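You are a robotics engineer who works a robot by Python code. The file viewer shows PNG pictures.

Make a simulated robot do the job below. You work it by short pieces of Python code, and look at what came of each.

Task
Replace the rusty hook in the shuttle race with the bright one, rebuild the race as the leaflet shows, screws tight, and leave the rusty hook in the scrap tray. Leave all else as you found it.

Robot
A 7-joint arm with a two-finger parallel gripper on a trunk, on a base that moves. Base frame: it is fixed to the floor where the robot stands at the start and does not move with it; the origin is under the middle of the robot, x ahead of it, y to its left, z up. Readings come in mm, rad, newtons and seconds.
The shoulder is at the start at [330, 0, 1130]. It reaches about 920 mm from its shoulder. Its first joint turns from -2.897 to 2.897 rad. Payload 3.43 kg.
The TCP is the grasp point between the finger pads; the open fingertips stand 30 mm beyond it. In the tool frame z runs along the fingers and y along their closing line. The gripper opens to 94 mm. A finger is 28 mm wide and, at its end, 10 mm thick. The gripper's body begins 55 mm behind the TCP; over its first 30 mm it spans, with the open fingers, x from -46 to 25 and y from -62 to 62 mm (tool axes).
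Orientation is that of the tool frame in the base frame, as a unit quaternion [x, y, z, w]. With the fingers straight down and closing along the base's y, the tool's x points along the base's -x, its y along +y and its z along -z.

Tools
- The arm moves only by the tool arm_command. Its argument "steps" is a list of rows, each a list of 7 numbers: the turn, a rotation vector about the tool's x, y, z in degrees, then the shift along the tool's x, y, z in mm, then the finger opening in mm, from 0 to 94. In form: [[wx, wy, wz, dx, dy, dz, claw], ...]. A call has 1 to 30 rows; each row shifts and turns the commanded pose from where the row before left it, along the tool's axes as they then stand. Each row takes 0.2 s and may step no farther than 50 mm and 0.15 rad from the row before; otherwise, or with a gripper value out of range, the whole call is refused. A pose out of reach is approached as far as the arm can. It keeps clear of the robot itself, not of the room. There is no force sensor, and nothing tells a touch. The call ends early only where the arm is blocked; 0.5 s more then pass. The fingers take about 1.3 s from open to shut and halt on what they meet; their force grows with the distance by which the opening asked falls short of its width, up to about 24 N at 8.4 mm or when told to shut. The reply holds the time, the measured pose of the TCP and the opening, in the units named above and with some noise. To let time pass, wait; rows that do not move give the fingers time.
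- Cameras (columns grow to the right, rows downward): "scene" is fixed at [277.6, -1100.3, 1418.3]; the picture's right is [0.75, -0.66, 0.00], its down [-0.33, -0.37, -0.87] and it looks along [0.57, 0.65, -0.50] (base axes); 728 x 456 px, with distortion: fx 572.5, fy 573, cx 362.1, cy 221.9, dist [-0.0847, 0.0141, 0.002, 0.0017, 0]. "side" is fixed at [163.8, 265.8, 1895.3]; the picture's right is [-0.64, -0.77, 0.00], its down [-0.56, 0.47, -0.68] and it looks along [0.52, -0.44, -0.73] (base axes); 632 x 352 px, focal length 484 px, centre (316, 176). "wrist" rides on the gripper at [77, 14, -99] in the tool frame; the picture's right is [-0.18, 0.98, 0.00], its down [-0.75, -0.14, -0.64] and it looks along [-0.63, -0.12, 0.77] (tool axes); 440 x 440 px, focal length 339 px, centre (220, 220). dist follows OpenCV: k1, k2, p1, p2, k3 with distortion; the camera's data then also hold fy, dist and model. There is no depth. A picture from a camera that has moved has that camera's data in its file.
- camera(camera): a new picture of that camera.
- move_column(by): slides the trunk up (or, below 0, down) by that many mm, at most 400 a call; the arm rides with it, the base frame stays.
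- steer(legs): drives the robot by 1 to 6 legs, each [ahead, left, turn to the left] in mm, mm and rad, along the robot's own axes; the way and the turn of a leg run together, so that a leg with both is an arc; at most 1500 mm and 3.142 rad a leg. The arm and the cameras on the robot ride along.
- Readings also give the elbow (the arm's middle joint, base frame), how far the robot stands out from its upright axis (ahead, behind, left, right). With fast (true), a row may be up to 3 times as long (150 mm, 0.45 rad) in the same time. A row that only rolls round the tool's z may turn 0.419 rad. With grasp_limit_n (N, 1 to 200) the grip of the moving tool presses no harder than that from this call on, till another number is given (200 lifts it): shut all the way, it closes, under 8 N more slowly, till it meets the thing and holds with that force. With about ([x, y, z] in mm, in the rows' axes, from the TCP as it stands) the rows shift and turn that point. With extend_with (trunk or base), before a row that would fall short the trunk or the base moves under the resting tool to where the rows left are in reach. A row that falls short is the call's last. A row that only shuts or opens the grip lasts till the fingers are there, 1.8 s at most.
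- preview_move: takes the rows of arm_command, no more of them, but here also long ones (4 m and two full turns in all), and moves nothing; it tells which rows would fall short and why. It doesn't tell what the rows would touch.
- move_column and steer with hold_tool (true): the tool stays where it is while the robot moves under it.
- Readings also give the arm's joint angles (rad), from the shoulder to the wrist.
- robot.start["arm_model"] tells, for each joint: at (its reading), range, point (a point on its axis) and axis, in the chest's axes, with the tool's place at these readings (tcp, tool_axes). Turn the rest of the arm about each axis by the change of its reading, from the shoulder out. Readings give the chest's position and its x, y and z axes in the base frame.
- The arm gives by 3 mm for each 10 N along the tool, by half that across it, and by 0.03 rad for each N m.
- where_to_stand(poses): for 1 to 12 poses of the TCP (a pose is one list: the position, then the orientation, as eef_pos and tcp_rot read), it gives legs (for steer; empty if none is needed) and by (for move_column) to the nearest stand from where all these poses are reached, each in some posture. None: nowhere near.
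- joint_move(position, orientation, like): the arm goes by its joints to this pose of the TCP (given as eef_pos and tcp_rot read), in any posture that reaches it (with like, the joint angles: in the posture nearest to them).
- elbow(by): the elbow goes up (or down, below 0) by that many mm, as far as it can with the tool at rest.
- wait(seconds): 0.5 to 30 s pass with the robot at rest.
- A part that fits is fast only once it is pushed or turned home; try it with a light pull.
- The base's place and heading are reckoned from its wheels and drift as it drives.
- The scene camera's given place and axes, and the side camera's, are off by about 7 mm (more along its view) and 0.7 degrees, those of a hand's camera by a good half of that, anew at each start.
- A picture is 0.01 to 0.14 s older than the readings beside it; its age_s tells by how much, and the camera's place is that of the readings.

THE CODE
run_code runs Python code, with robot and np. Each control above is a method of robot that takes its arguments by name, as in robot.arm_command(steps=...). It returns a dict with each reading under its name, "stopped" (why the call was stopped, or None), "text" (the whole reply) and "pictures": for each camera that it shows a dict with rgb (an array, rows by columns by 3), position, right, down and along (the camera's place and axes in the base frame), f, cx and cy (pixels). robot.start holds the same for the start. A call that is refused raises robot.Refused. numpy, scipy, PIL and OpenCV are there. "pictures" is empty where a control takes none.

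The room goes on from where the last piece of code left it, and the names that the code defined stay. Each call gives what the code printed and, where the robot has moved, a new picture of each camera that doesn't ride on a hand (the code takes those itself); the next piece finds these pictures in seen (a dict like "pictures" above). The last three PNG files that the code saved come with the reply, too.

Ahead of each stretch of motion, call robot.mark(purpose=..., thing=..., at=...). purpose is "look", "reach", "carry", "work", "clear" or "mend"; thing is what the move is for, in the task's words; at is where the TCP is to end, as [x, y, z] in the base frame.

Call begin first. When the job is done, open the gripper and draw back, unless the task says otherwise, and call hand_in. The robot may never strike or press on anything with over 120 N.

Request:
begin()

```text
The code runs in /workdir/runs/start0.
time_s: 0.0
eef_pos: [348.7, -321.4, 983.1]
tcp_rot: [0.0, 1.0, 0.0, 0.0]
gripper_width: 94.0
joint angles: [0.522, 1.312, 1.211, 2.203, -1.566, -2.011, -2.676]
elbow: [626.4, -211.8, 1048.0]
trunk travel left (down, up): [-325.0, 285.0]
robot x, y, heading: [-1.7, -0.5, -0.006]
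stands out: [707.0, 450.0, 290.0, 430.0]
chest position: [330.4, 0.1, 1129.9]
chest axes: [[1.0, 0.0, -0.0002], [0.0, 1.0, 0.0001], [0.0002, -0.0001, 1.0]]
at 0 s; pictures: scene, side
```

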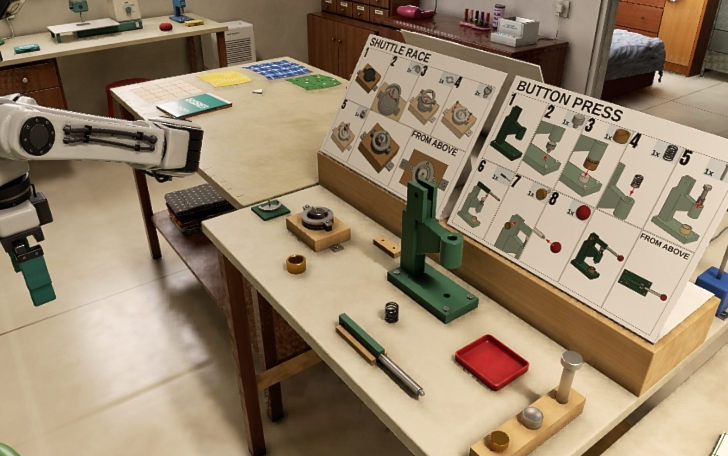

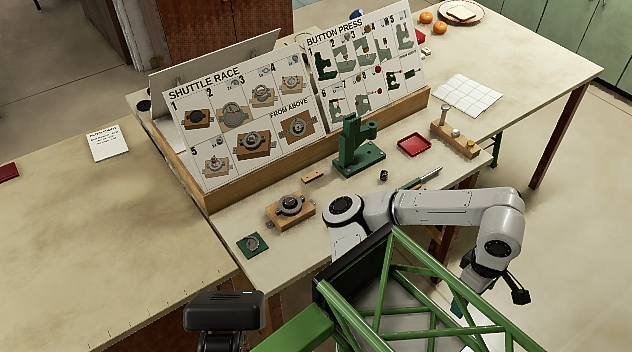

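```python
from PIL import Image
import cv2, json
print(robot.start.keys())
for k,v in robot.start['pictures'].items():
    print(k,{a:(b if a!='rgb' else b.shape) for a,b in v.items()})
print(robot.start['arm_model'])
print(robot.start['text'])
def crop(p,box,s,name):
    im=Image.fromarray(p['rgb'] if isinstance(p,dict) else p).crop(box)
    im=im.resize((int(im.width*s),int(im.height*s)),Image.LANCZOS); im.save(name)
S0=robot.start['pictures']
crop(S0['scene'],(320,25,520,205),5,'a.png')
crop(S0['scene'],(235,180,415,300),6,'b.png')
crop(S0['side'],(150,50,350,270),5,'c.png')
```

```text
dict_keys(['stopped', 'text', 'time_s', 'eef_pos', 'tcp_rot', 'gripper_width', 'joint angles', 'elbow', 'trunk travel left (down, up)', 'robot x, y, heading', 'stands out', 'chest position', 'chest axes', 'pictures', 'arm_model'])
scene {'position': array([  277.6, -1100.3,  1418.3]), 'right': array([ 0.7492, -0.6624,  0.    ]), 'down': array([-0.3301, -0.3733, -0.867 ]), 'along': array([ 0.5743,  0.6495, -0.4983]), 'f': 572.5, 'cx': 362.1, 'cy': 221.9, 'fy': 573.0, 'dist': array([-0.0847,  0.0141,  0.002 ,  0.0017,  0.    ]), 'model': 'radial', 'age_s': 0.046, 'rgb': (456, 728, 3)}
wrist {'position': array([ 270.9, -307.2, 1083.1]), 'right': array([ 0.1837,  0.983 , -0.0013]), 'down': array([ 0.7542, -0.1402,  0.6415]), 'along': array([ 0.6303, -0.1189, -0.7671]), 'f': 338.8, 'cx': 220.0, 'cy': 220.0, 'age_s': 0.049, 'rgb': (440, 440, 3)}
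side {'position': array([ 163.8,  265.8, 1895.3]), 'right': array([-0.6434, -0.7655,  0.    ]), 'down': array([-0.5581,  0.469 , -0.6845]), 'along': array([ 0.524 , -0.4404, -0.729 ]), 'f': 483.6, 'cx': 316.0, 'cy': 176.0, 'age_s': 0.025, 'rgb': (352, 632, 3)}
{'at': [0.52168, 1.31319, 1.21108, 2.20226, -1.56556, -2.0101, -2.67576], 'range': [[-2.86234, 2.86234], [-1.15192, 2.16421], [-2.56563, 2.56563], [0.03491, 2.56563], [-2.86234, 2.86234], [-2.00713, 2.00713], [-3.00197, 3.00197]], 'point': [[-0.2, 0.1, 100.3], [-0.2, 0.1, 0.3], [93.1, -53.6, -28.1], [296.3, -210.9, -81.4], [227.9, -287.2, -36.9], [18.0, -320.4, 58.2], [18.0, -320.4, -11.8]], 'axis': [[0.0002, -0.0001, -1.0], [-0.4984, -0.8669, 0.0], [0.8384, -0.482, -0.2547], [-0.3821, -0.1864, -0.9051], [-0.8087, -0.4066, 0.4251], [-0.4492, 0.8934, -0.0001], [0.0001, 0.0, -1.0]], 'slides': [False, False, False, False, False, False, False], 'tcp': [18.0, -320.4, -146.8], 'tool_axes': [[-1.0, -0.0001, -0.0001], [-0.0001, 1.0, 0.0], [0.0001, 0.0, -1.0]]}
time_s: 0.0
eef_pos: [348.7, -321.4, 983.1]
tcp_rot: [0.0, 1.0, 0.0, 0.0]
gripper_width: 94.0
joint angles: [0.522, 1.312, 1.211, 2.203, -1.566, -2.011, -2.676]
elbow: [626.4, -211.8, 1048.0]
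trunk travel left (down, up): [-325.0, 285.0]
robot x, y, heading: [-1.7, -0.5, -0.006]
stands out: [707.0, 450.0, 290.0, 430.0]
chest position: [330.4, 0.1, 1129.9]
chest axes: [[1.0, 0.0, -0.0002], [0.0, 1.0, 0.0001], [0.0002, -0.0001, 1.0]]
at 0 s; pictures: a.png, b.png, c.png
```

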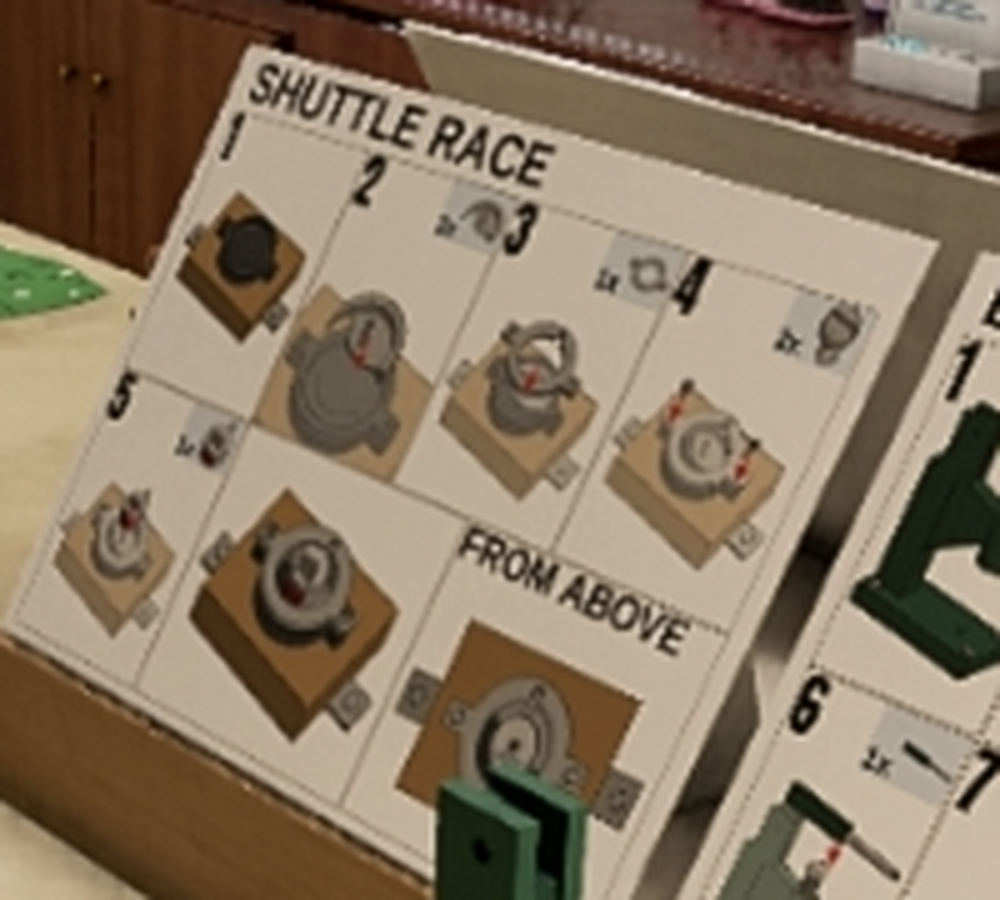

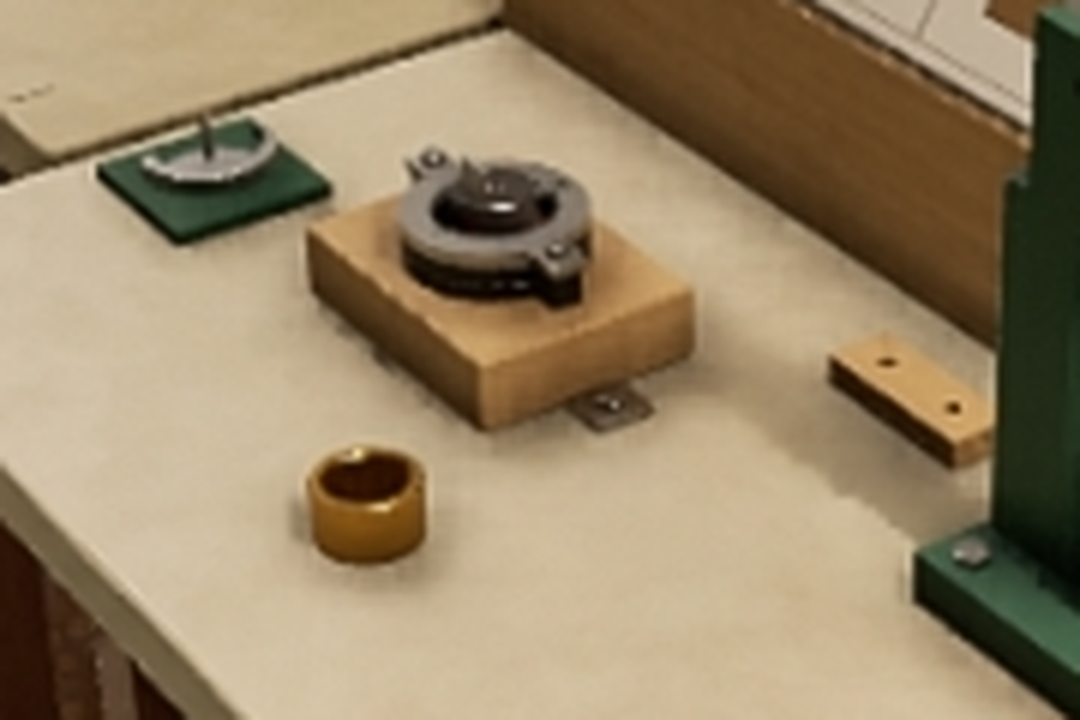

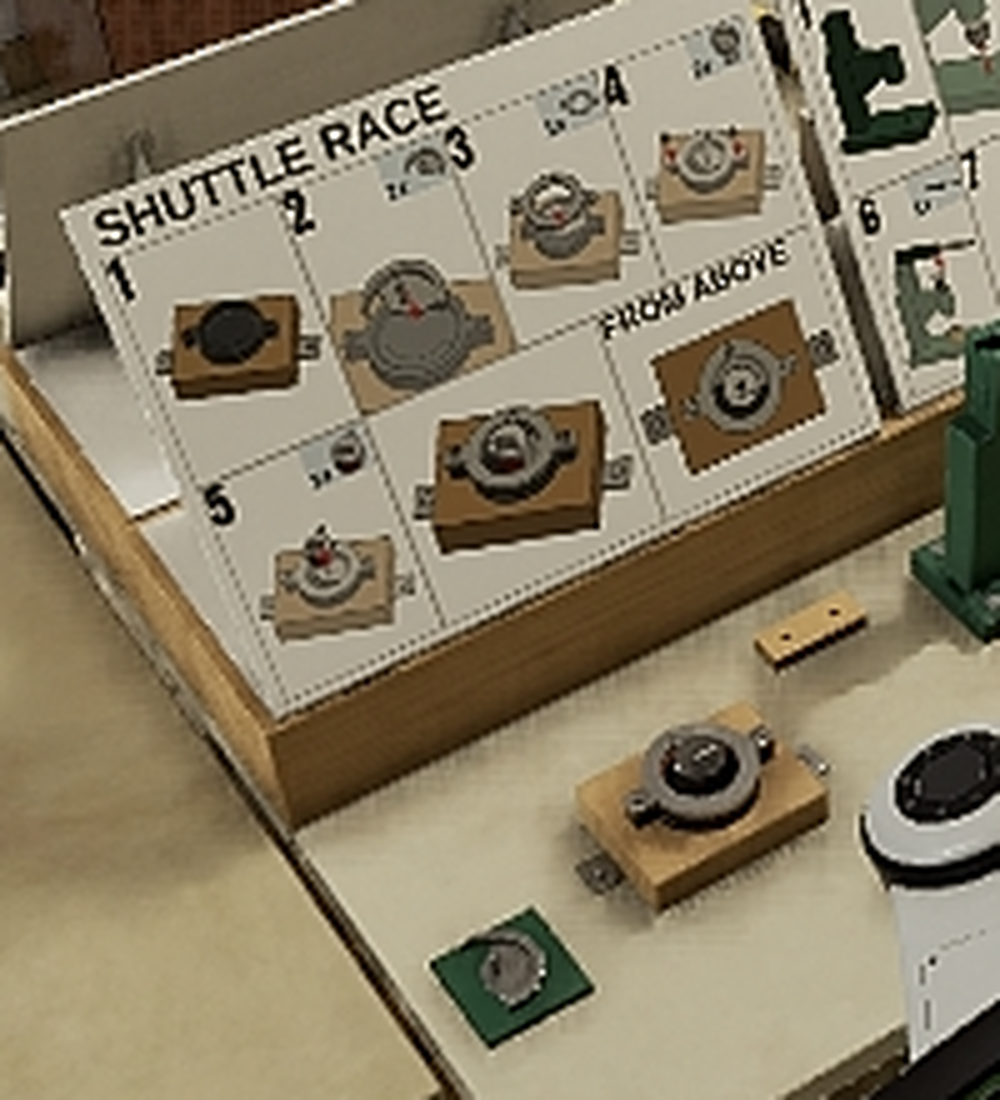

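```python
from scipy.spatial.transform import Rotation as R
def ray(p,u,v):
    f=p['f']; fy=p.get('fy',f)
    if 'dist' in p:
        K=np.array([[f,0,p['cx']],[0,fy,p['cy']],[0,0,1]])
        x,y=cv2.undistortPoints(np.array([[[u,v]]],float),K,np.array(p['dist']))[0,0]
    else: x,y=(u-p['cx'])/f,(v-p['cy'])/fy
    d=x*np.array(p['right'])+y*np.array(p['down'])+np.array(p['along'])
    return np.array(p['position'],float),d/np.linalg.norm(d)
def proj(p,P):
    P=np.atleast_2d(np.array(P,float))-p['position']
    c=np.stack([P@p['right'],P@p['down'],P@p['along']],1)
    x,y=c[:,0]/c[:,2],c[:,1]/c[:,2]
    if 'dist' in p:
        k1,k2,p1,p2,k3=p['dist']; r2=x*x+y*y
        s=1+k1*r2+k2*r2*r2+k3*r2**3
        x,y=x*s+2*p1*x*y+p2*(r2+2*x*x),y*s+p1*(r2+2*y*y)+2*p2*x*y
    return np.stack([p['cx']+p['f']*x,p['cy']+p.get('fy',p['f'])*y],1)
def tri(rs):
    A=np.zeros((3,3));b=np.zeros(3)
    for o,d in rs:
        M=np.eye(3)-np.outer(d,d);A+=M;b+=M@o
    X=np.linalg.solve(A,b)
    return X,[round(float(np.linalg.norm(np.cross(X-o,d))),2) for o,d in rs]
def onz(p,u,v,z):
    o,d=ray(p,u,v); return o+d*(z-o[2])/d[2]
np.set_printoptions(precision=2,suppress=True,linewidth=150)
sc,sd=S0['scene'],S0['side']
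def B(u,v): return 235+u/6,180+v/6
def C(u,v): return 150+u/5,50+v/5
pts={'scrL':(B(433,160),C(637,803)),'scrR':(B(556,252),C(762,738)),
'blk_top_NL':(B(308,228),C(655,878)),'blk_top_NR':(B(482,368),C(829,785)),'blk_top_FR':(B(694,289),C(748,702)),
'tabR':(B(610,404),C(815,765)),'hole1':(B(886,361),C(786,637)),'hole2':(B(953,407),C(833,612)),
'pad_NL':(B(98,168),C(492,1043)),'pad_NR':(B(178,236),C(594,986)),'pad_FR':(B(331,184),C(532,908)),'pad_FL':(B(248,119),C(431,965)),
'case':(B(497,188),C(705,752))}
for k,(a,b) in pts.items(): print(k,*tri([ray(sc,*a),ray(sd,*b)]))
crop(S0['scene'],(320,280,600,456),4,'a.png')
crop(S0['side'],(320,90,500,210),6,'b.png')
crop(S0['wrist'],(0,0,440,440),2,'c.png')
```

```text
scrL [ 902.71 -209.58  830.4 ] [5.02, 5.02]
scrR [ 893.01 -293.23  832.39] [4.63, 4.63]
blk_top_NL [ 861.81 -191.46  812.5 ] [2.15, 2.15]
blk_top_NR [ 850.22 -309.23  813.16] [2.11, 2.11]
blk_top_FR [ 935.12 -315.92  811.2 ] [4.77, 4.77]
tabR [ 886.79 -327.21  789.11] [5.65, 5.65]
hole1 [ 971.66 -375.68  795.62] [3.6, 3.6]
hole2 [ 968.88 -411.8   795.62] [3.27, 3.27]
pad_NL [846.94 -66.58 789.73] [4.59, 4.59]
pad_NR [ 841.56 -131.02  789.31] [4.45, 4.45]
pad_FR [ 907.42 -135.87  789.13] [4.44, 4.44]
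pad_FL [912.8  -70.52 788.73] [5.39, 5.39]
case [ 897.89 -256.23  841.44] [3.17, 3.17]
at 0 s; pictures: a.png, b.png, c.png
```

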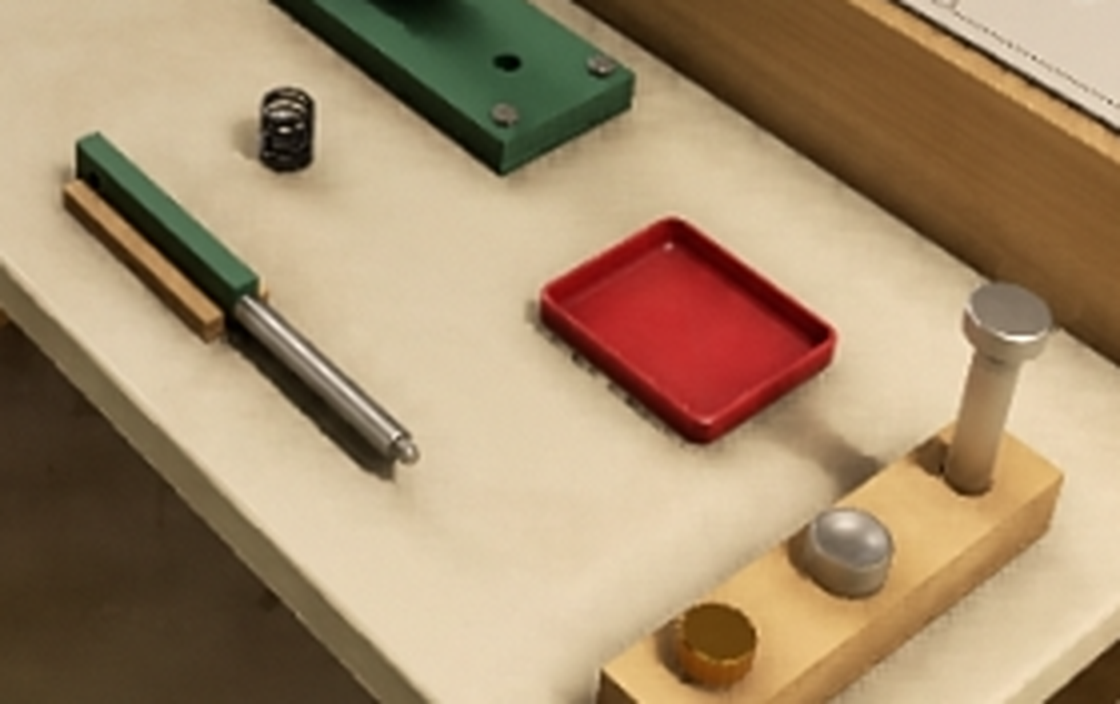

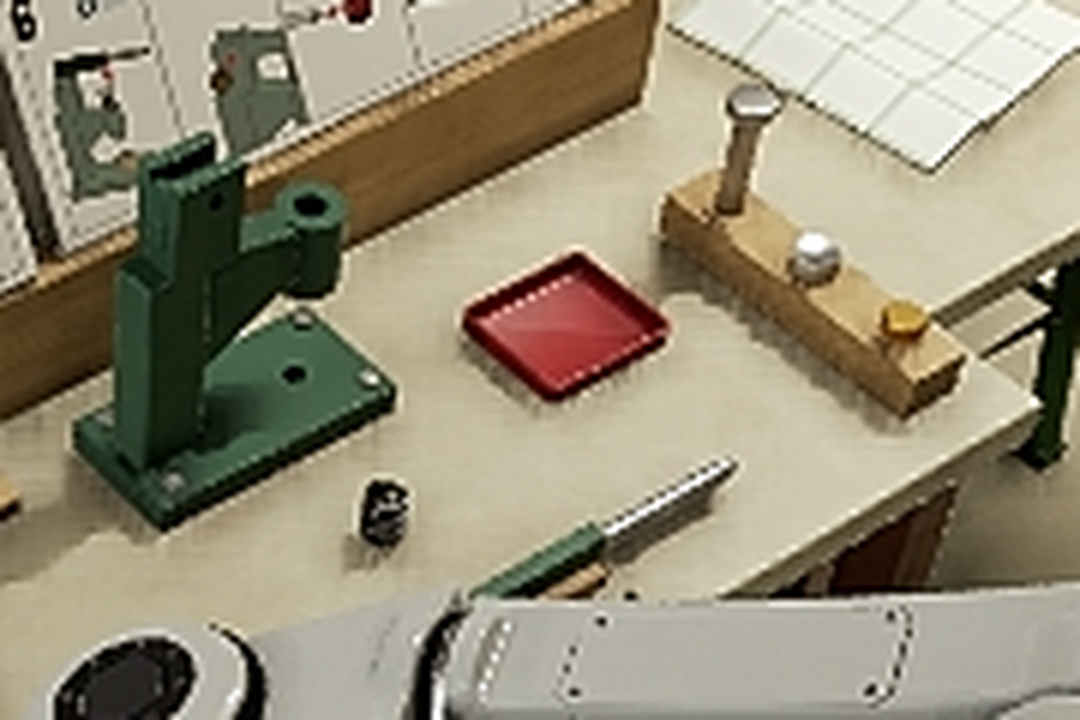

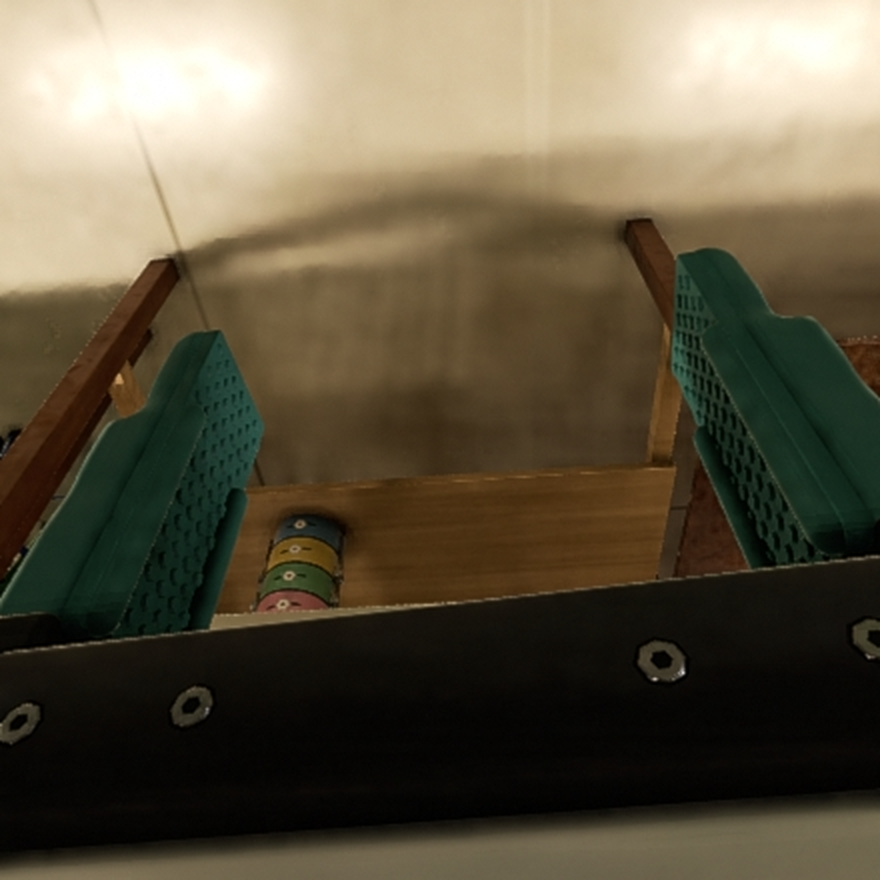

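```python
def A2(u,v): return 320+u/4,280+v/4
def B2(u,v): return 320+u/6,90+v/6
pts={'tray_NL':(A2(541,297),B2(553,392)),'tray_NR':(A2(706,428),B2(669,322)),'tray_FR':(A2(835,333),B2(577,252)),'tray_FL':(A2(676,217),B2(463,315)),
'spring':(A2(287,98),B2(386,490)),'ram':(A2(1007,306),B2(754,99)),'pr_hole':(A2(507,62),B2(293,373)),
'press_top':((421,183),B2(190,165)),'press_bore':((452,236),B2(311,205)),
'leaf_TL':((320+250/5,25+45/5),C(62,212)),'leaf_TR':((320+940/5,25+242/5),(295.5,36)),'leaf_BL':((320.5,151),C(277,718)),
'box_BL':(B(505,28),C(295,830))}
for k,(a,b) in pts.items(): print(k,*tri([ray(sc,*a),ray(sd,*b)]))
print('collar',onz(sc,*B(368,540),785),onz(sc,*B(368,473),805))
print('table edge',onz(sc,203,222,785),onz(sc,420,450,785))
r=robot.where_to_stand(poses=[[898,-251,870,0,1,0,0],[877,-100,820,0,1,0,0],[970,-410,830,0,1,0,0],[900,-740,850,0,1,0,0]])
print(r['text'])
```

```text
tray_NL [ 825.32 -697.15  797.2 ] [2.24, 2.24]
tray_NR [ 817.64 -783.79  799.99] [0.28, 0.28]
tray_FR [ 890.12 -788.09  801.68] [1.8, 1.8]
tray_FL [ 899.32 -704.34  798.51] [3.29, 3.29]
spring [ 819.8  -559.96  817.22] [2.29, 2.29]
ram [ 850.16 -866.51  895.1 ] [1.43, 1.43]
pr_hole [ 921.61 -594.31  804.27] [2.25, 2.25]
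press_top [ 929.1  -511.64  990.43] [2.72, 2.72]
press_bore [ 921.41 -593.34  925.39] [3.11, 3.11]
leaf_TL [1197.99  -83.49 1134.67] [4.19, 4.19]
leaf_TR [1168.72 -501.14 1140.84] [5.14, 5.14]
leaf_BL [1049.24  -71.58  875.76] [4.08, 4.08]
box_BL [1046.57  -64.3   783.46] [4.02, 4.02]
collar [ 787.98 -330.4   785.  ] [ 794.11 -323.89  805.  ]
table edge [740.72 -39.04 785.  ] [ 664.62 -777.78  785.  ]
legs: [[225.0, -300.0, 0.0]]
by: 0.0
at 0 s; pictures: scene, side
```

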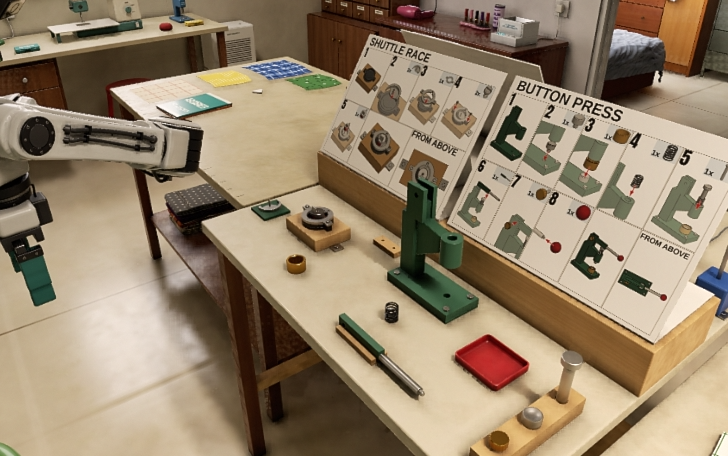

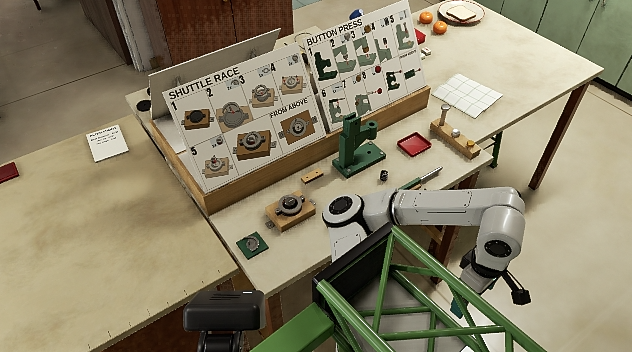

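```python
AM=robot.start['arm_model']
q0=np.array(AM['at']);PT=np.array(AM['point']);AX=np.array(AM['axis']);AX=AX/np.linalg.norm(AX,axis=1)[:,None];RG=np.array(AM['range'])
def fk(q,full=False):
    Rm=np.eye(3);t=np.zeros(3);pts=[]
    for i in range(7):
        pts.append(Rm@PT[i]+t)
        Ri=R.from_rotvec(AX[i]*(q[i]-q0[i])).as_matrix()
        t=Rm@(PT[i]-Ri@PT[i])+t;Rm=Rm@Ri
    p=Rm@np.array(AM['tcp'])+t;Ro=Rm@np.array(AM['tool_axes']).T
    return (p,Ro,np.array(pts)) if full else (p,Ro)
from scipy.optimize import least_squares
def Rdown(yaw,tilt=0):
    # yaw deg about base z; tilt deg: fingers lean forward
    return (R.from_euler('z',yaw,degrees=True)*R.from_euler('y',-tilt,degrees=True)*R.from_quat([0,1,0,0]))
def ik(p,Rt,qi,w=0.5):
    def f(q):
        a,b=fk(q);return np.r_[a-p,300*R.from_matrix(b@Rt.as_matrix().T).as_rotvec(),w*(q-qi)]
    s=least_squares(f,np.clip(qi,RG[:,0]+1e-3,RG[:,1]-1e-3),bounds=(RG[:,0],RG[:,1]))
    return s.x,np.linalg.norm(s.fun[:6])
for sh in [(450,-400,1130),(480,-380,1130),(450,-400,1200)]:
    print('shoulder',sh)
    q=q0.copy()
    for nm,p in [('pre',(700,-350,980)),('race',(898,-251,860)),('pad',(877,-100,820)),('hold',(970,-400,840)),('tray',(858,-743,830))]:
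        q,e=ik(np.array(p)-sh,Rdown(-5),q); print(nm,q,round(e,2),fk(q,True)[2][3]+sh)
crop(S0['side'],(150,180,632,352),2.5,'a.png')
```

```text
shoulder (450, -400, 1130)
pre [-1.24  1.3   1.22  2.41 -1.65 -2.01 -1.05] 0.0 [ 599.17  -69.38 1043.48]
race [-1.19  1.27  1.45  1.68 -1.28 -1.72 -0.36] 0.0 [ 616.31  -82.97 1025.79]
pad [-1.39  1.26  1.48  1.46 -1.25 -1.62  0.05] 0.0 [ 549.36  -57.5  1021.01]
hold [-0.78  1.26  1.42  1.48 -1.24 -1.68 -0.57] 0.0 [ 727.76 -176.55 1020.98]
tray [-0.05  1.22  1.38  1.42 -1.19 -1.69 -1.22] 0.0 [ 801.89 -418.29 1008.63]
shoulder (480, -380, 1130)
pre [-1.19  1.29  1.21  2.51 -1.7  -2.01 -1.21] 0.0 [ 645.36  -57.65 1041.79]
race [-1.23  1.27  1.48  1.81 -1.3  -1.73 -0.46] 0.0 [ 633.61  -57.43 1023.3 ]
pad [-1.47  1.26  1.53  1.6  -1.26 -1.62 -0.03] 0.0 [ 553.83  -31.56 1019.54]
hold [-0.8   1.25  1.45  1.6  -1.25 -1.69 -0.67] 0.0 [ 752.9  -152.47 1017.21]
tray [-0.01  1.22  1.4   1.46 -1.2  -1.7  -1.31] 0.0 [ 830.39 -414.71 1007.9 ]
shoulder (450, -400, 1200)
pre [-1.34  1.24  1.45  2.43 -1.44 -1.89 -0.96] 0.0 [ 566.71  -65.   1085.12]
race [-1.2   1.21  1.56  1.63 -1.21 -1.6  -0.33] 0.0 [ 609.68  -89.47 1069.29]
pad [-1.38  1.2   1.59  1.38 -1.21 -1.49  0.08] 0.0 [ 550.77  -66.82 1066.31]
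hold [-0.78  1.18  1.51  1.42 -1.17 -1.57 -0.53] 0.0 [ 720.07 -184.14 1060.64]
tray [-0.05  1.12  1.44  1.35 -1.1  -1.59 -1.18] 0.0 [ 787.92 -419.8  1044.14]
at 0 s; pictures: a.png
```

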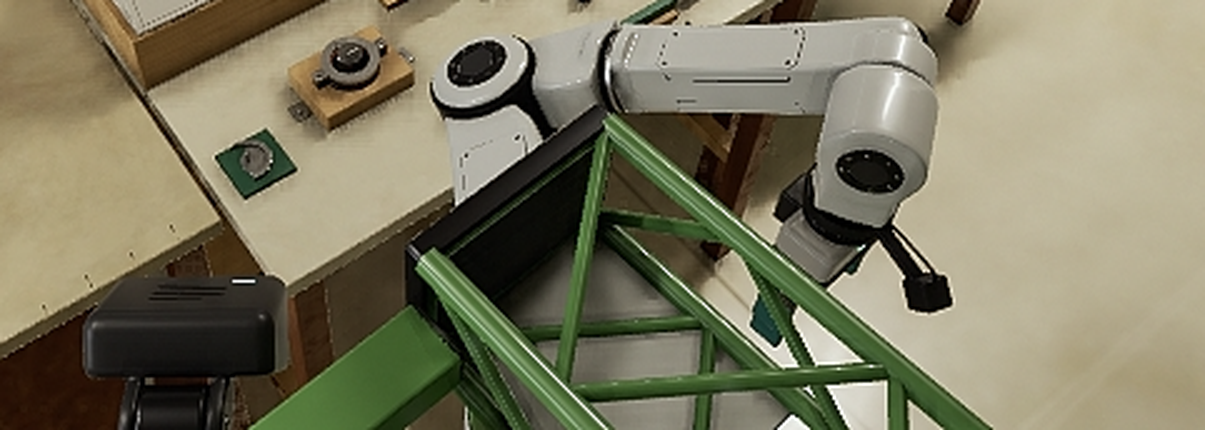

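```python
robot.mark(purpose="reach",thing="shuttle race",at=[479,-721,1073])
r=robot.move_column(by=90); print(r['text'])
r=robot.steer(legs=[[130,-400,0]]); print(r['text'])
last=r
```

```text
time_s: 1.7
eef_pos: [349.7, -321.1, 1072.4]
tcp_rot: [0.0, 1.0, 0.0, 0.0]
gripper_width: 94.0
joint angles: [0.52, 1.318, 1.208, 2.201, -1.573, -2.009, -2.676]
elbow: [629.7, -208.2, 1140.2]
trunk travel left (down, up): [-415.0, 195.0]
robot x, y, heading: [-1.7, -0.5, -0.006]
stands out: [708.0, 450.0, 290.0, 430.0]
chest position: [329.2, 0.4, 1217.9]
chest axes: [[1.0, 0.0, -0.0001], [0.0, 1.0, 0.0001], [0.0001, -0.0001, 1.0]]
time_s: 4.3
eef_pos: [475.8, -706.6, 1072.5]
tcp_rot: [0.0, 1.0, 0.0, 0.0]
gripper_width: 94.0
joint angles: [0.524, 1.318, 1.208, 2.199, -1.571, -2.009, -2.677]
elbow: [754.6, -596.2, 1136.9]
trunk travel left (down, up): [-413.0, 197.0]
robot x, y, heading: [124.9, -386.7, -0.004]
stands out: [707.0, 450.0, 311.0, 431.0]
chest position: [457.3, -386.1, 1217.1]
chest axes: [[1.0, -0.0012, 0.0], [0.0012, 1.0, 0.0], [0.0, 0.0, 1.0]]
at 4 s; pictures: scene, side
```

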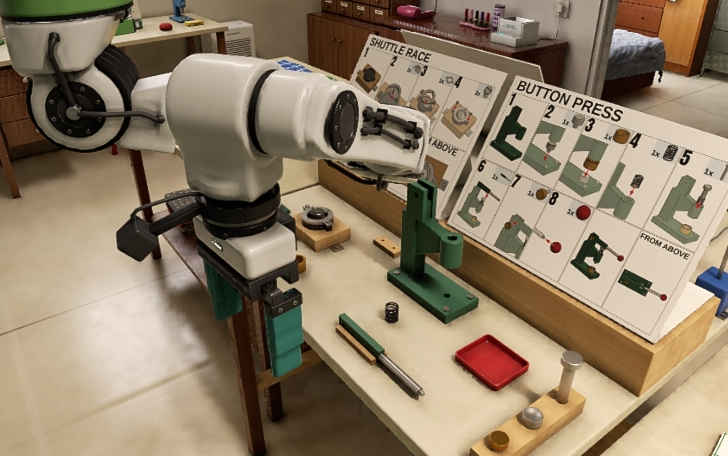

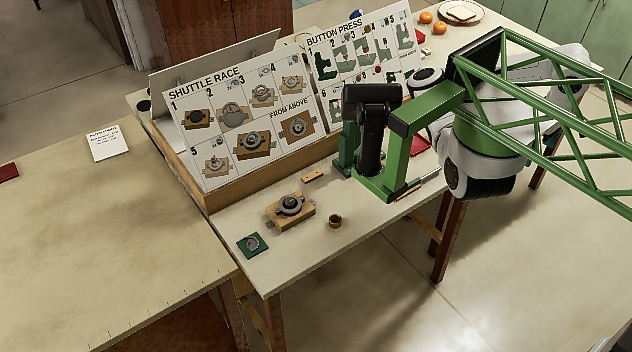

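```python
from scipy.spatial.transform import Slerp
W0=S0['wrist']
Rw=R.from_quat(robot.start['tcp_rot']).as_matrix()
CAMp=Rw.T@(W0['position']-np.array(robot.start['eef_pos']));CAMR=Rw.T@np.stack([W0['right'],W0['down'],W0['along']],1)
print(CAMp,CAMR)
def vcam(p,Rt):
    M=Rt.as_matrix();c=M@CAMR
    return dict(position=np.array(p)+M@CAMp,right=c[:,0],down=c[:,1],along=c[:,2],f=338.8,cx=220.,cy=220.)
class St: pass
st=St(); st.p=np.array(last['eef_pos'],float); st.R=R.from_quat(last['tcp_rot']); st.g=94.
def mkrows(poses,p=None,Rc=None):
    p=st.p.copy() if p is None else p; Rc=st.R if Rc is None else Rc; rows=[]
    for (pn,Rn,g) in poses:
        rows.append([*(Rc.inv()*Rn).as_rotvec(degrees=True),*Rc.inv().apply(np.array(pn)-p),float(g)]);p=np.array(pn,float);Rc=Rn
    return [[round(float(x),4) for x in r] for r in rows]
def path(wps,v=45,w=0.13,blend=0,ease=True):
    # wps: list of (p,R,g); returns row poses along the corner-rounded polyline
    P=[st.p]+[np.array(a[0],float) for a in wps];Rs=[st.R]+[a[1] for a in wps];G=[st.g]+[a[2] for a in wps]
    L=[max(np.linalg.norm(P[i+1]-P[i])/v,(Rs[i].inv()*Rs[i+1]).magnitude()/w,1e-3) for i in range(len(wps))]
    T=np.r_[0,np.cumsum(L)];sl=Slerp(T,R.concatenate(Rs));P=np.array(P)
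    n=max(1,int(np.ceil(T[-1])))
    ts=np.arange(1,n+1)*T[-1]/n
    if ease and n>=3:
        d=np.r_[0.5,np.ones(n-1),0.5]; ts=np.cumsum(d)/d.sum()*T[-1]
    ts=np.minimum(ts,T[-1]);out=[]
    for t in ts:
        b=min(blend,t,T[-1]-t); tt=np.linspace(t-b,t+b,9)
        p=np.array([np.interp(tt,T,P[:,k]).mean() for k in range(3)])
        out.append((p,sl(t),float(np.interp(t,T,G))))
    return out
LOG=[]
def run(poses,**kw):
    global last
    for i in range(0,len(poses),30):
        ch=poses[i:i+30]
        last=robot.arm_command(steps=mkrows(ch),**kw)
        st.p=np.array(ch[-1][0],float);st.R=ch[-1][1];st.g=ch[-1][2]
        e=np.array(last['eef_pos'])-st.p;er=(R.from_quat(last['tcp_rot'])*st.R.inv()).as_rotvec(degrees=True)
        print('t',last['time_s'],'pos',last['eef_pos'],'err',e,'roterr',er,'grip',last['gripper_width'],'q',last['joint angles'],'stopped',last['stopped'])
        LOG.append((st.p.copy(),st.R,last))
        if last['stopped']: print(last['text']);break
    return last
def sim(p,Rt,name):
    c=vcam(p,Rt);o=np.array([1049.,-71.6,876]);ex=np.array([-29.3,-417.6,0]);ex/=np.linalg.norm(ex);ey=np.array([1198,-83.5,1134.7])-o;n=np.cross(ex,ey)
    u,v=np.meshgrid(np.arange(440),np.arange(440));d=((u-220)/338.8)[...,None]*c['right']+((v-220)/338.8)[...,None]*c['down']+c['along']
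    X=c['position']+d*(((o-c['position'])@n)/(d@n))[...,None];uv=proj(sd,X.reshape(-1,3)).reshape(440,440,2).astype('f4')
    im=cv2.remap(sd['rgb'],uv[...,0],uv[...,1],cv2.INTER_LINEAR);w=W0['rgb'].astype(int);m=((w[...,1]>w[...,0]+10)|(v>325-u*0.105));im[m]=W0['rgb'][m]
    return im
ims=[]
for p,yaw,t in [((940,-290,1090),-5,40),((900,-290,1080),0,40),((900,-300,1060),0,45)]:
    ims.append(sim(p,Rdown(yaw,t),''));print(ik(np.array(p)-last['chest position'],Rdown(yaw,t),np.array([-1.2,1.3,1.3,2,-1.4,-1.7,-.5])))
Image.fromarray(np.hstack(ims)[::-1,::-1]).save('a.png')
ps=path([((700,-450,1085),Rdown(0,20),94),((920,-295,1085),Rdown(-2,41),94)],blend=2)
print(len(ps));print(robot.preview_move(steps=mkrows(ps))['text'])
```

```text
[  77.8   14.2 -100. ] [[-0.18 -0.75 -0.63]
 [ 0.98 -0.14 -0.12]
 [ 0.   -0.64  0.77]]
(array([-1.26,  1.27,  1.18,  2.09, -1.08, -1.47, -0.58]), np.float64(0.00047067992033352044))
(array([-1.32,  1.24,  1.19,  2.24, -1.02, -1.56, -0.71]), np.float64(0.0006979843949249429))
(array([-1.35,  1.16,  1.25,  2.3 , -0.89, -1.51, -0.72]), np.float64(0.0009672903884388652))
15
would fall short: row 6, 7, 8, 9, 10, 11, 13 (row 6: joint 4, 6 at its end (1 is at the shoulder); short by 44.0 mm and 0.052 rad; another posture of the arm reaches the last pose; with extend_with the robot looks for a place from which the rows are in reach)
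at 4 s; pictures: scene, side, a.png
```

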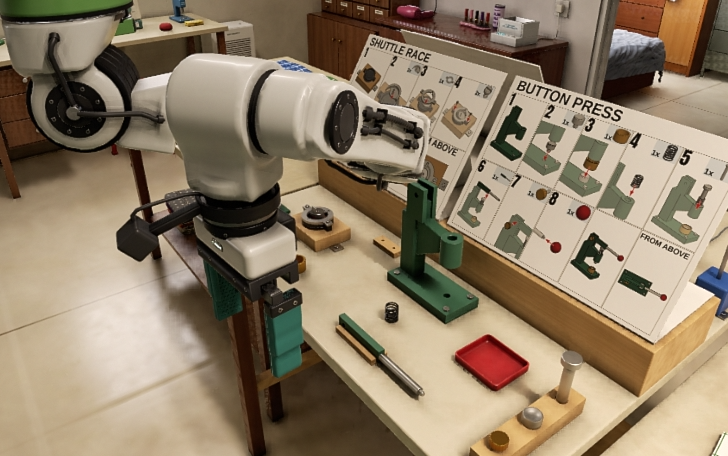

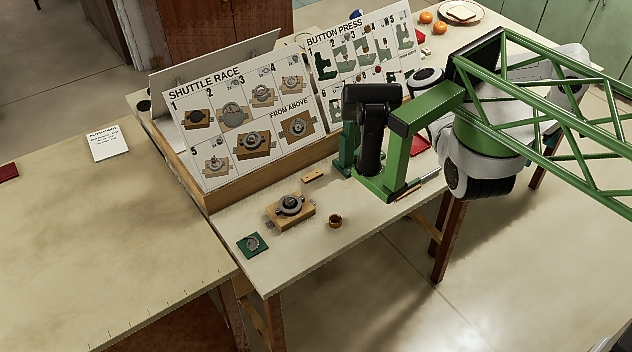

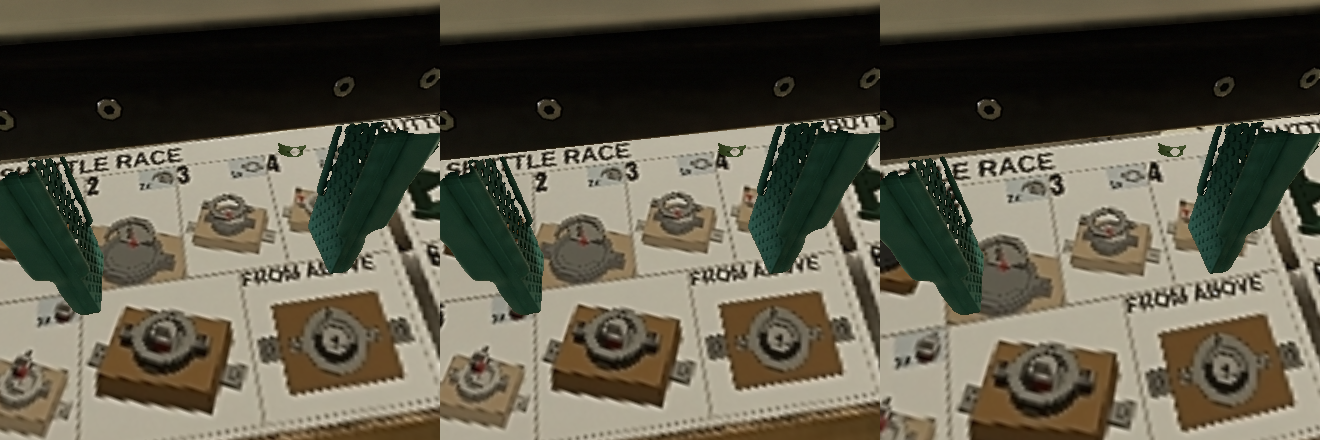

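```python
ps=path([((680,-640,1080),Rdown(0,10),94),((840,-470,1088),Rdown(0,26),94),((935,-278,1088),Rdown(-2,40),94)],blend=1.5)
pv=robot.preview_move(steps=mkrows(ps))['text'];print(len(ps),pv)
PICS={}
def snap(name,s=2,save='w.png',flip=True):
    r=robot.camera(camera='wrist');p=r['pictures']['wrist'];p['tcp']=np.array(r.get('eef_pos',last['eef_pos']));p['rot']=R.from_quat(r.get('tcp_rot',last['tcp_rot']));p['cp']=st.p.copy();p['cR']=st.R;PICS[name]=p
    im=p['rgb'][::-1,::-1] if flip else p['rgb']
    if save: crop(np.ascontiguousarray(im),(0,0,440,440),s,save)
    return p
if 'fall short:' not in pv:
    robot.mark(purpose="look",thing="leaflet",at=[935,-278,1088])
    run(ps);p=snap('leaf',2.5)
```

```text
16 every row is in reach
t 7.2 pos [834.9, -470.5, 1088.4] err [-100.1 -192.5    0.4] roterr [ 0.23 14.23  1.37] grip 94.0 q [-0.801, 1.539, 1.274, 2.276, -1.288, -1.752, -1.384] stopped stopped in row 12: the arm was blocked; the commanded pose is now the measured one
time_s: 7.2
eef_pos: [834.9, -470.5, 1088.4]
tcp_rot: [0.005, 0.975, -0.002, 0.223]
gripper_width: 94.0
joint angles: [-0.801, 1.539, 1.274, 2.276, -1.288, -1.752, -1.384]
elbow: [741.8, -143.8, 1214.8]
joints allow a turn about the tool's z of: [0.0, -1.571]
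trunk travel left (down, up): [-411.0, 199.0]
robot x, y, heading: [127.3, -383.8, -0.002]
stands out: [734.0, 450.0, 316.0, 306.0]
chest position: [457.1, -384.6, 1215.7]
chest axes: [[1.0, -0.001, -0.0002], [0.001, 1.0, 0.0], [0.0002, 0.0, 1.0]]
stopped in row 12: the arm was blocked; the commanded pose is now the measured one
at 7 s; pictures: scene, side, w.png
```

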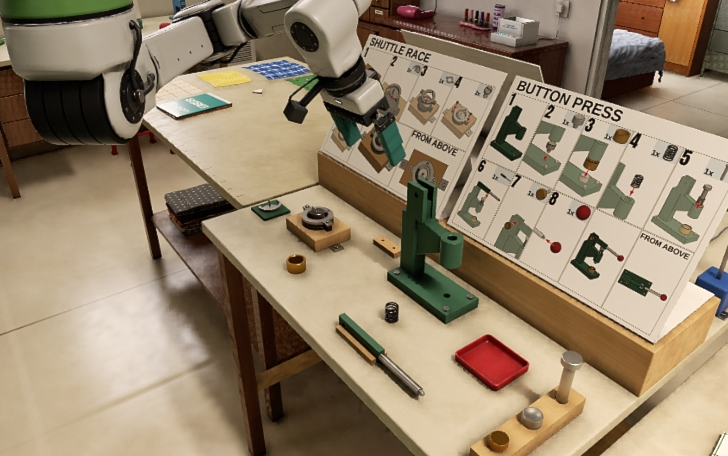

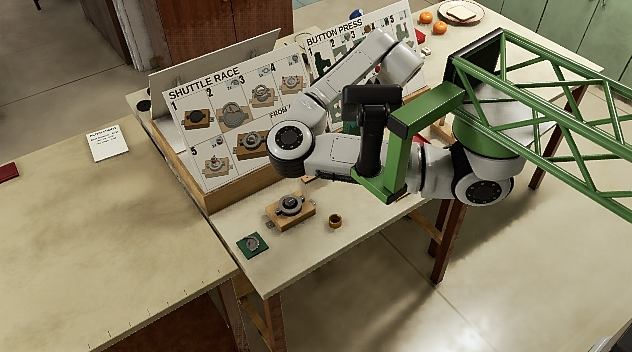

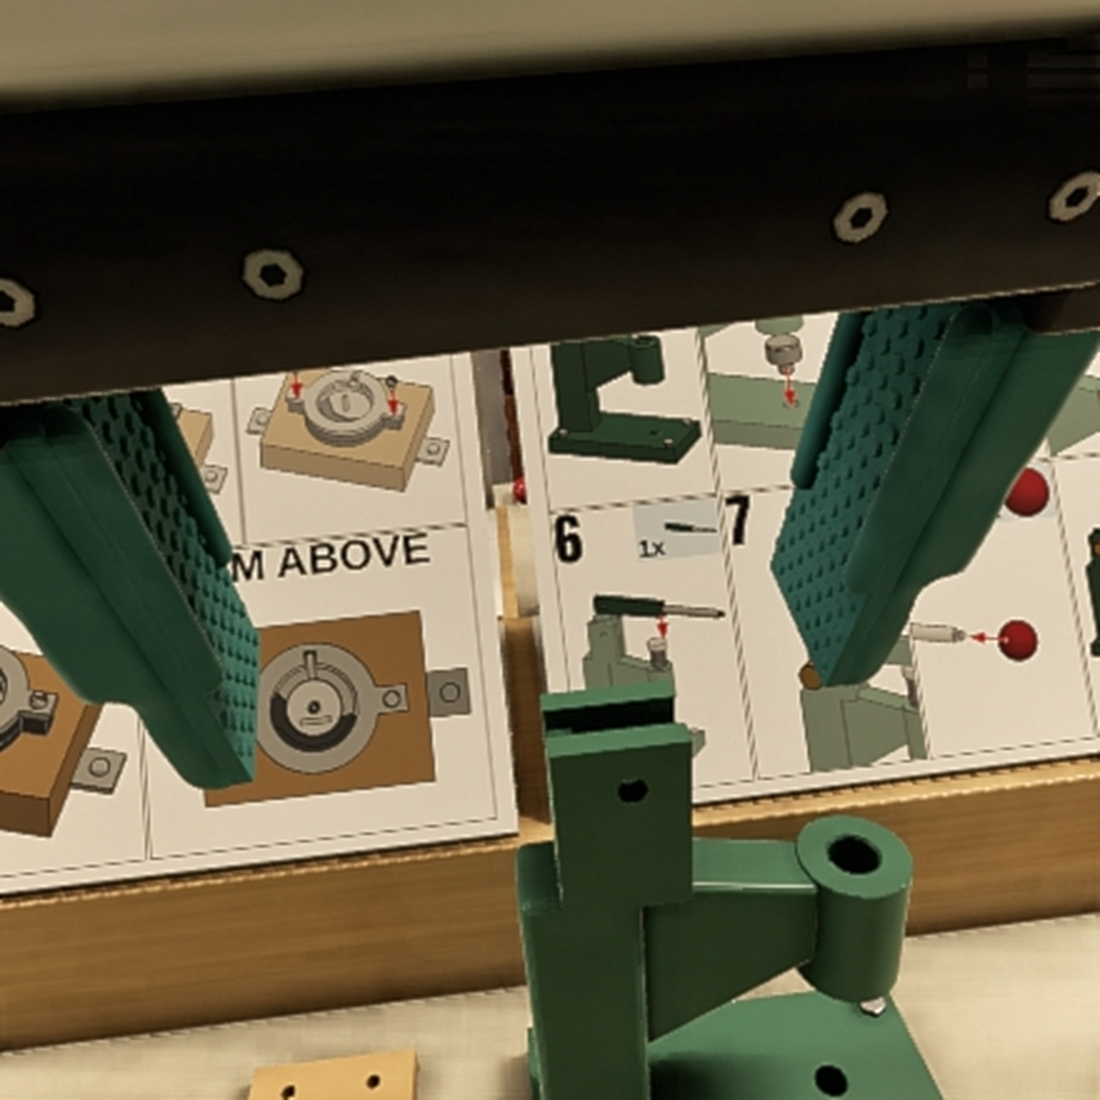

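```python
st.p=np.array(last['eef_pos'],float);st.R=R.from_quat(last['tcp_rot'])
dch=np.array(last['chest position'])-np.array(robot.start['chest position'])
for nm,a,b in [('head',(225,297),(372,89)),('brk corner',(304,308),(398,112))]:
    o,d=ray(sd,*a);print(nm,*tri([(o+dch,d),ray(sd,*b)]))
print(fk(np.array(last['joint angles']),True)[2]+last['chest position'])
crop(seen['side'],(250,10,550,230),3.5,'a.png')
crop(seen['scene'],(0,0,450,200),2.5,'b.png')
crop(np.ascontiguousarray(PICS['leaf']['rgb'][::-1,::-1]),(70,130,210,330),5,'c.png')
```

```text
head [ 614.39 -234.7  1401.05] [1.65, 1.65]
brk corner [ 599.36 -329.96 1298.34] [20.64, 20.64]
[[ 456.9  -384.5  1316.  ]
 [ 456.91 -384.53 1216.  ]
 [ 534.4  -304.67 1212.41]
 [ 741.09 -142.98 1215.19]
 [ 785.85 -240.29 1246.93]
 [ 745.69 -468.02 1273.9 ]
 [ 776.02 -468.46 1210.81]]
at 7 s; pictures: a.png, b.png, c.png
```

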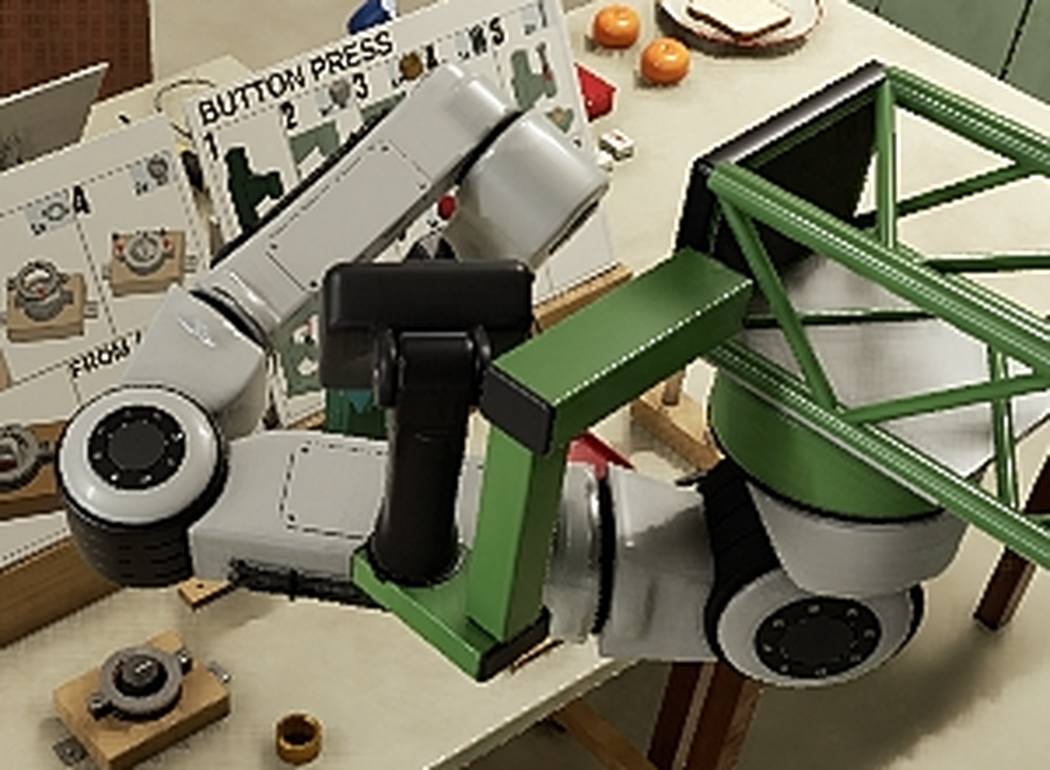

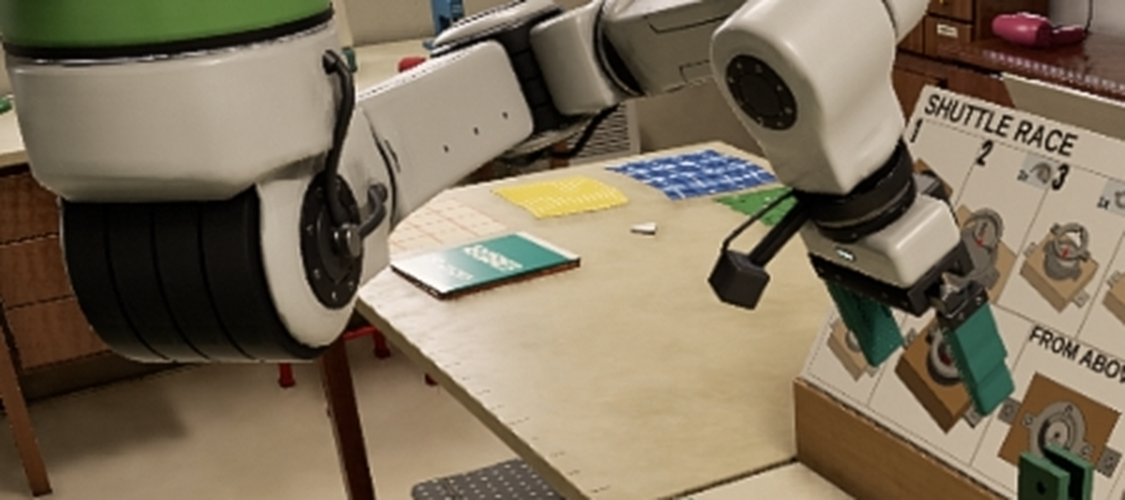

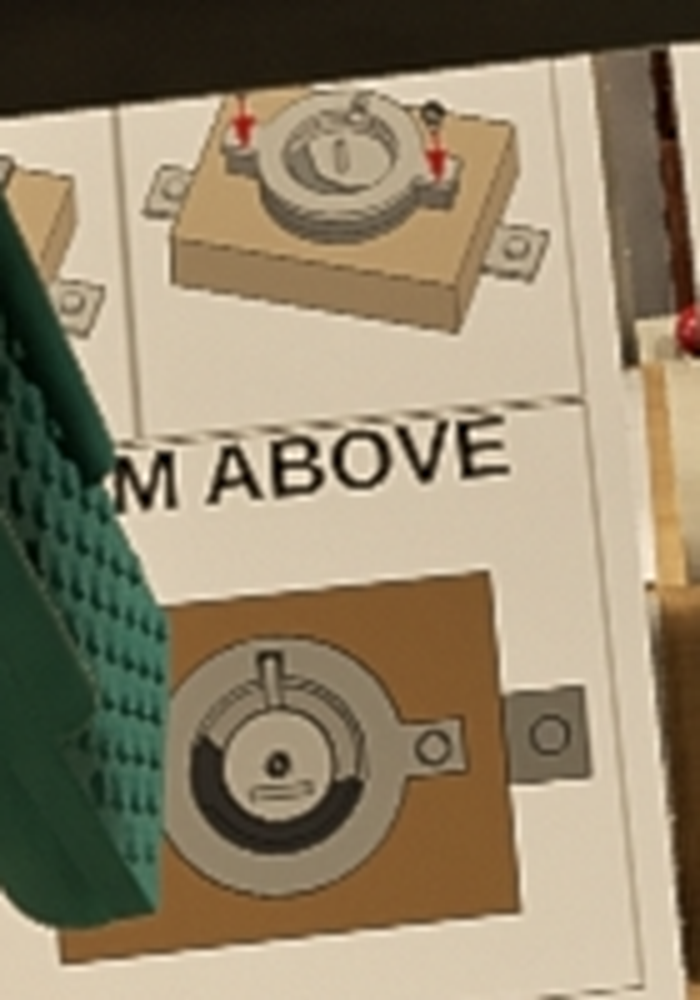

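```python
robot.mark(purpose="mend",thing="elbow clear of head bracket",at=[835,-470,1088])
last=robot.elbow(by=-90);print(last['text'])
st.p=np.array(last['eef_pos'],float);st.R=R.from_quat(last['tcp_rot'])
ims=[]
for p,yaw,t in [((900,-250,1040),0,45),((900,-240,1050),0,42),((890,-250,1020),0,48)]:
    ims.append(sim(p,Rdown(yaw,t),''));print(ik(np.array(p)-last['chest position'],Rdown(yaw,t),np.array(last['joint angles'])))
Image.fromarray(np.hstack(ims)[::-1,::-1]).save('a.png')
```

```text
time_s: 8.2
eef_pos: [834.8, -470.3, 1088.4]
tcp_rot: [0.004, 0.975, -0.002, 0.222]
gripper_width: 94.0
joint angles: [-0.73, 1.307, 1.112, 2.285, -1.169, -2.004, -1.279]
elbow: [750.2, -170.9, 1135.2]
trunk travel left (down, up): [-411.0, 199.0]
robot x, y, heading: [127.3, -383.8, -0.002]
stands out: [734.0, 450.0, 310.0, 306.0]
chest position: [457.1, -384.6, 1215.7]
chest axes: [[1.0, -0.0011, -0.0002], [0.0011, 1.0, -0.0001], [0.0002, 0.0001, 1.0]]
(array([-1.49,  1.15,  1.31,  2.24, -0.93, -1.37, -0.58]), np.float64(0.0021727749243864564))
(array([-1.47,  1.14,  1.24,  2.2 , -0.98, -1.45, -0.53]), np.float64(0.0020262651530780456))
(array([-1.57,  1.18,  1.43,  2.29, -0.86, -1.24, -0.64]), np.float64(0.002493431892689864))
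at 8 s; pictures: scene, side, a.png
```

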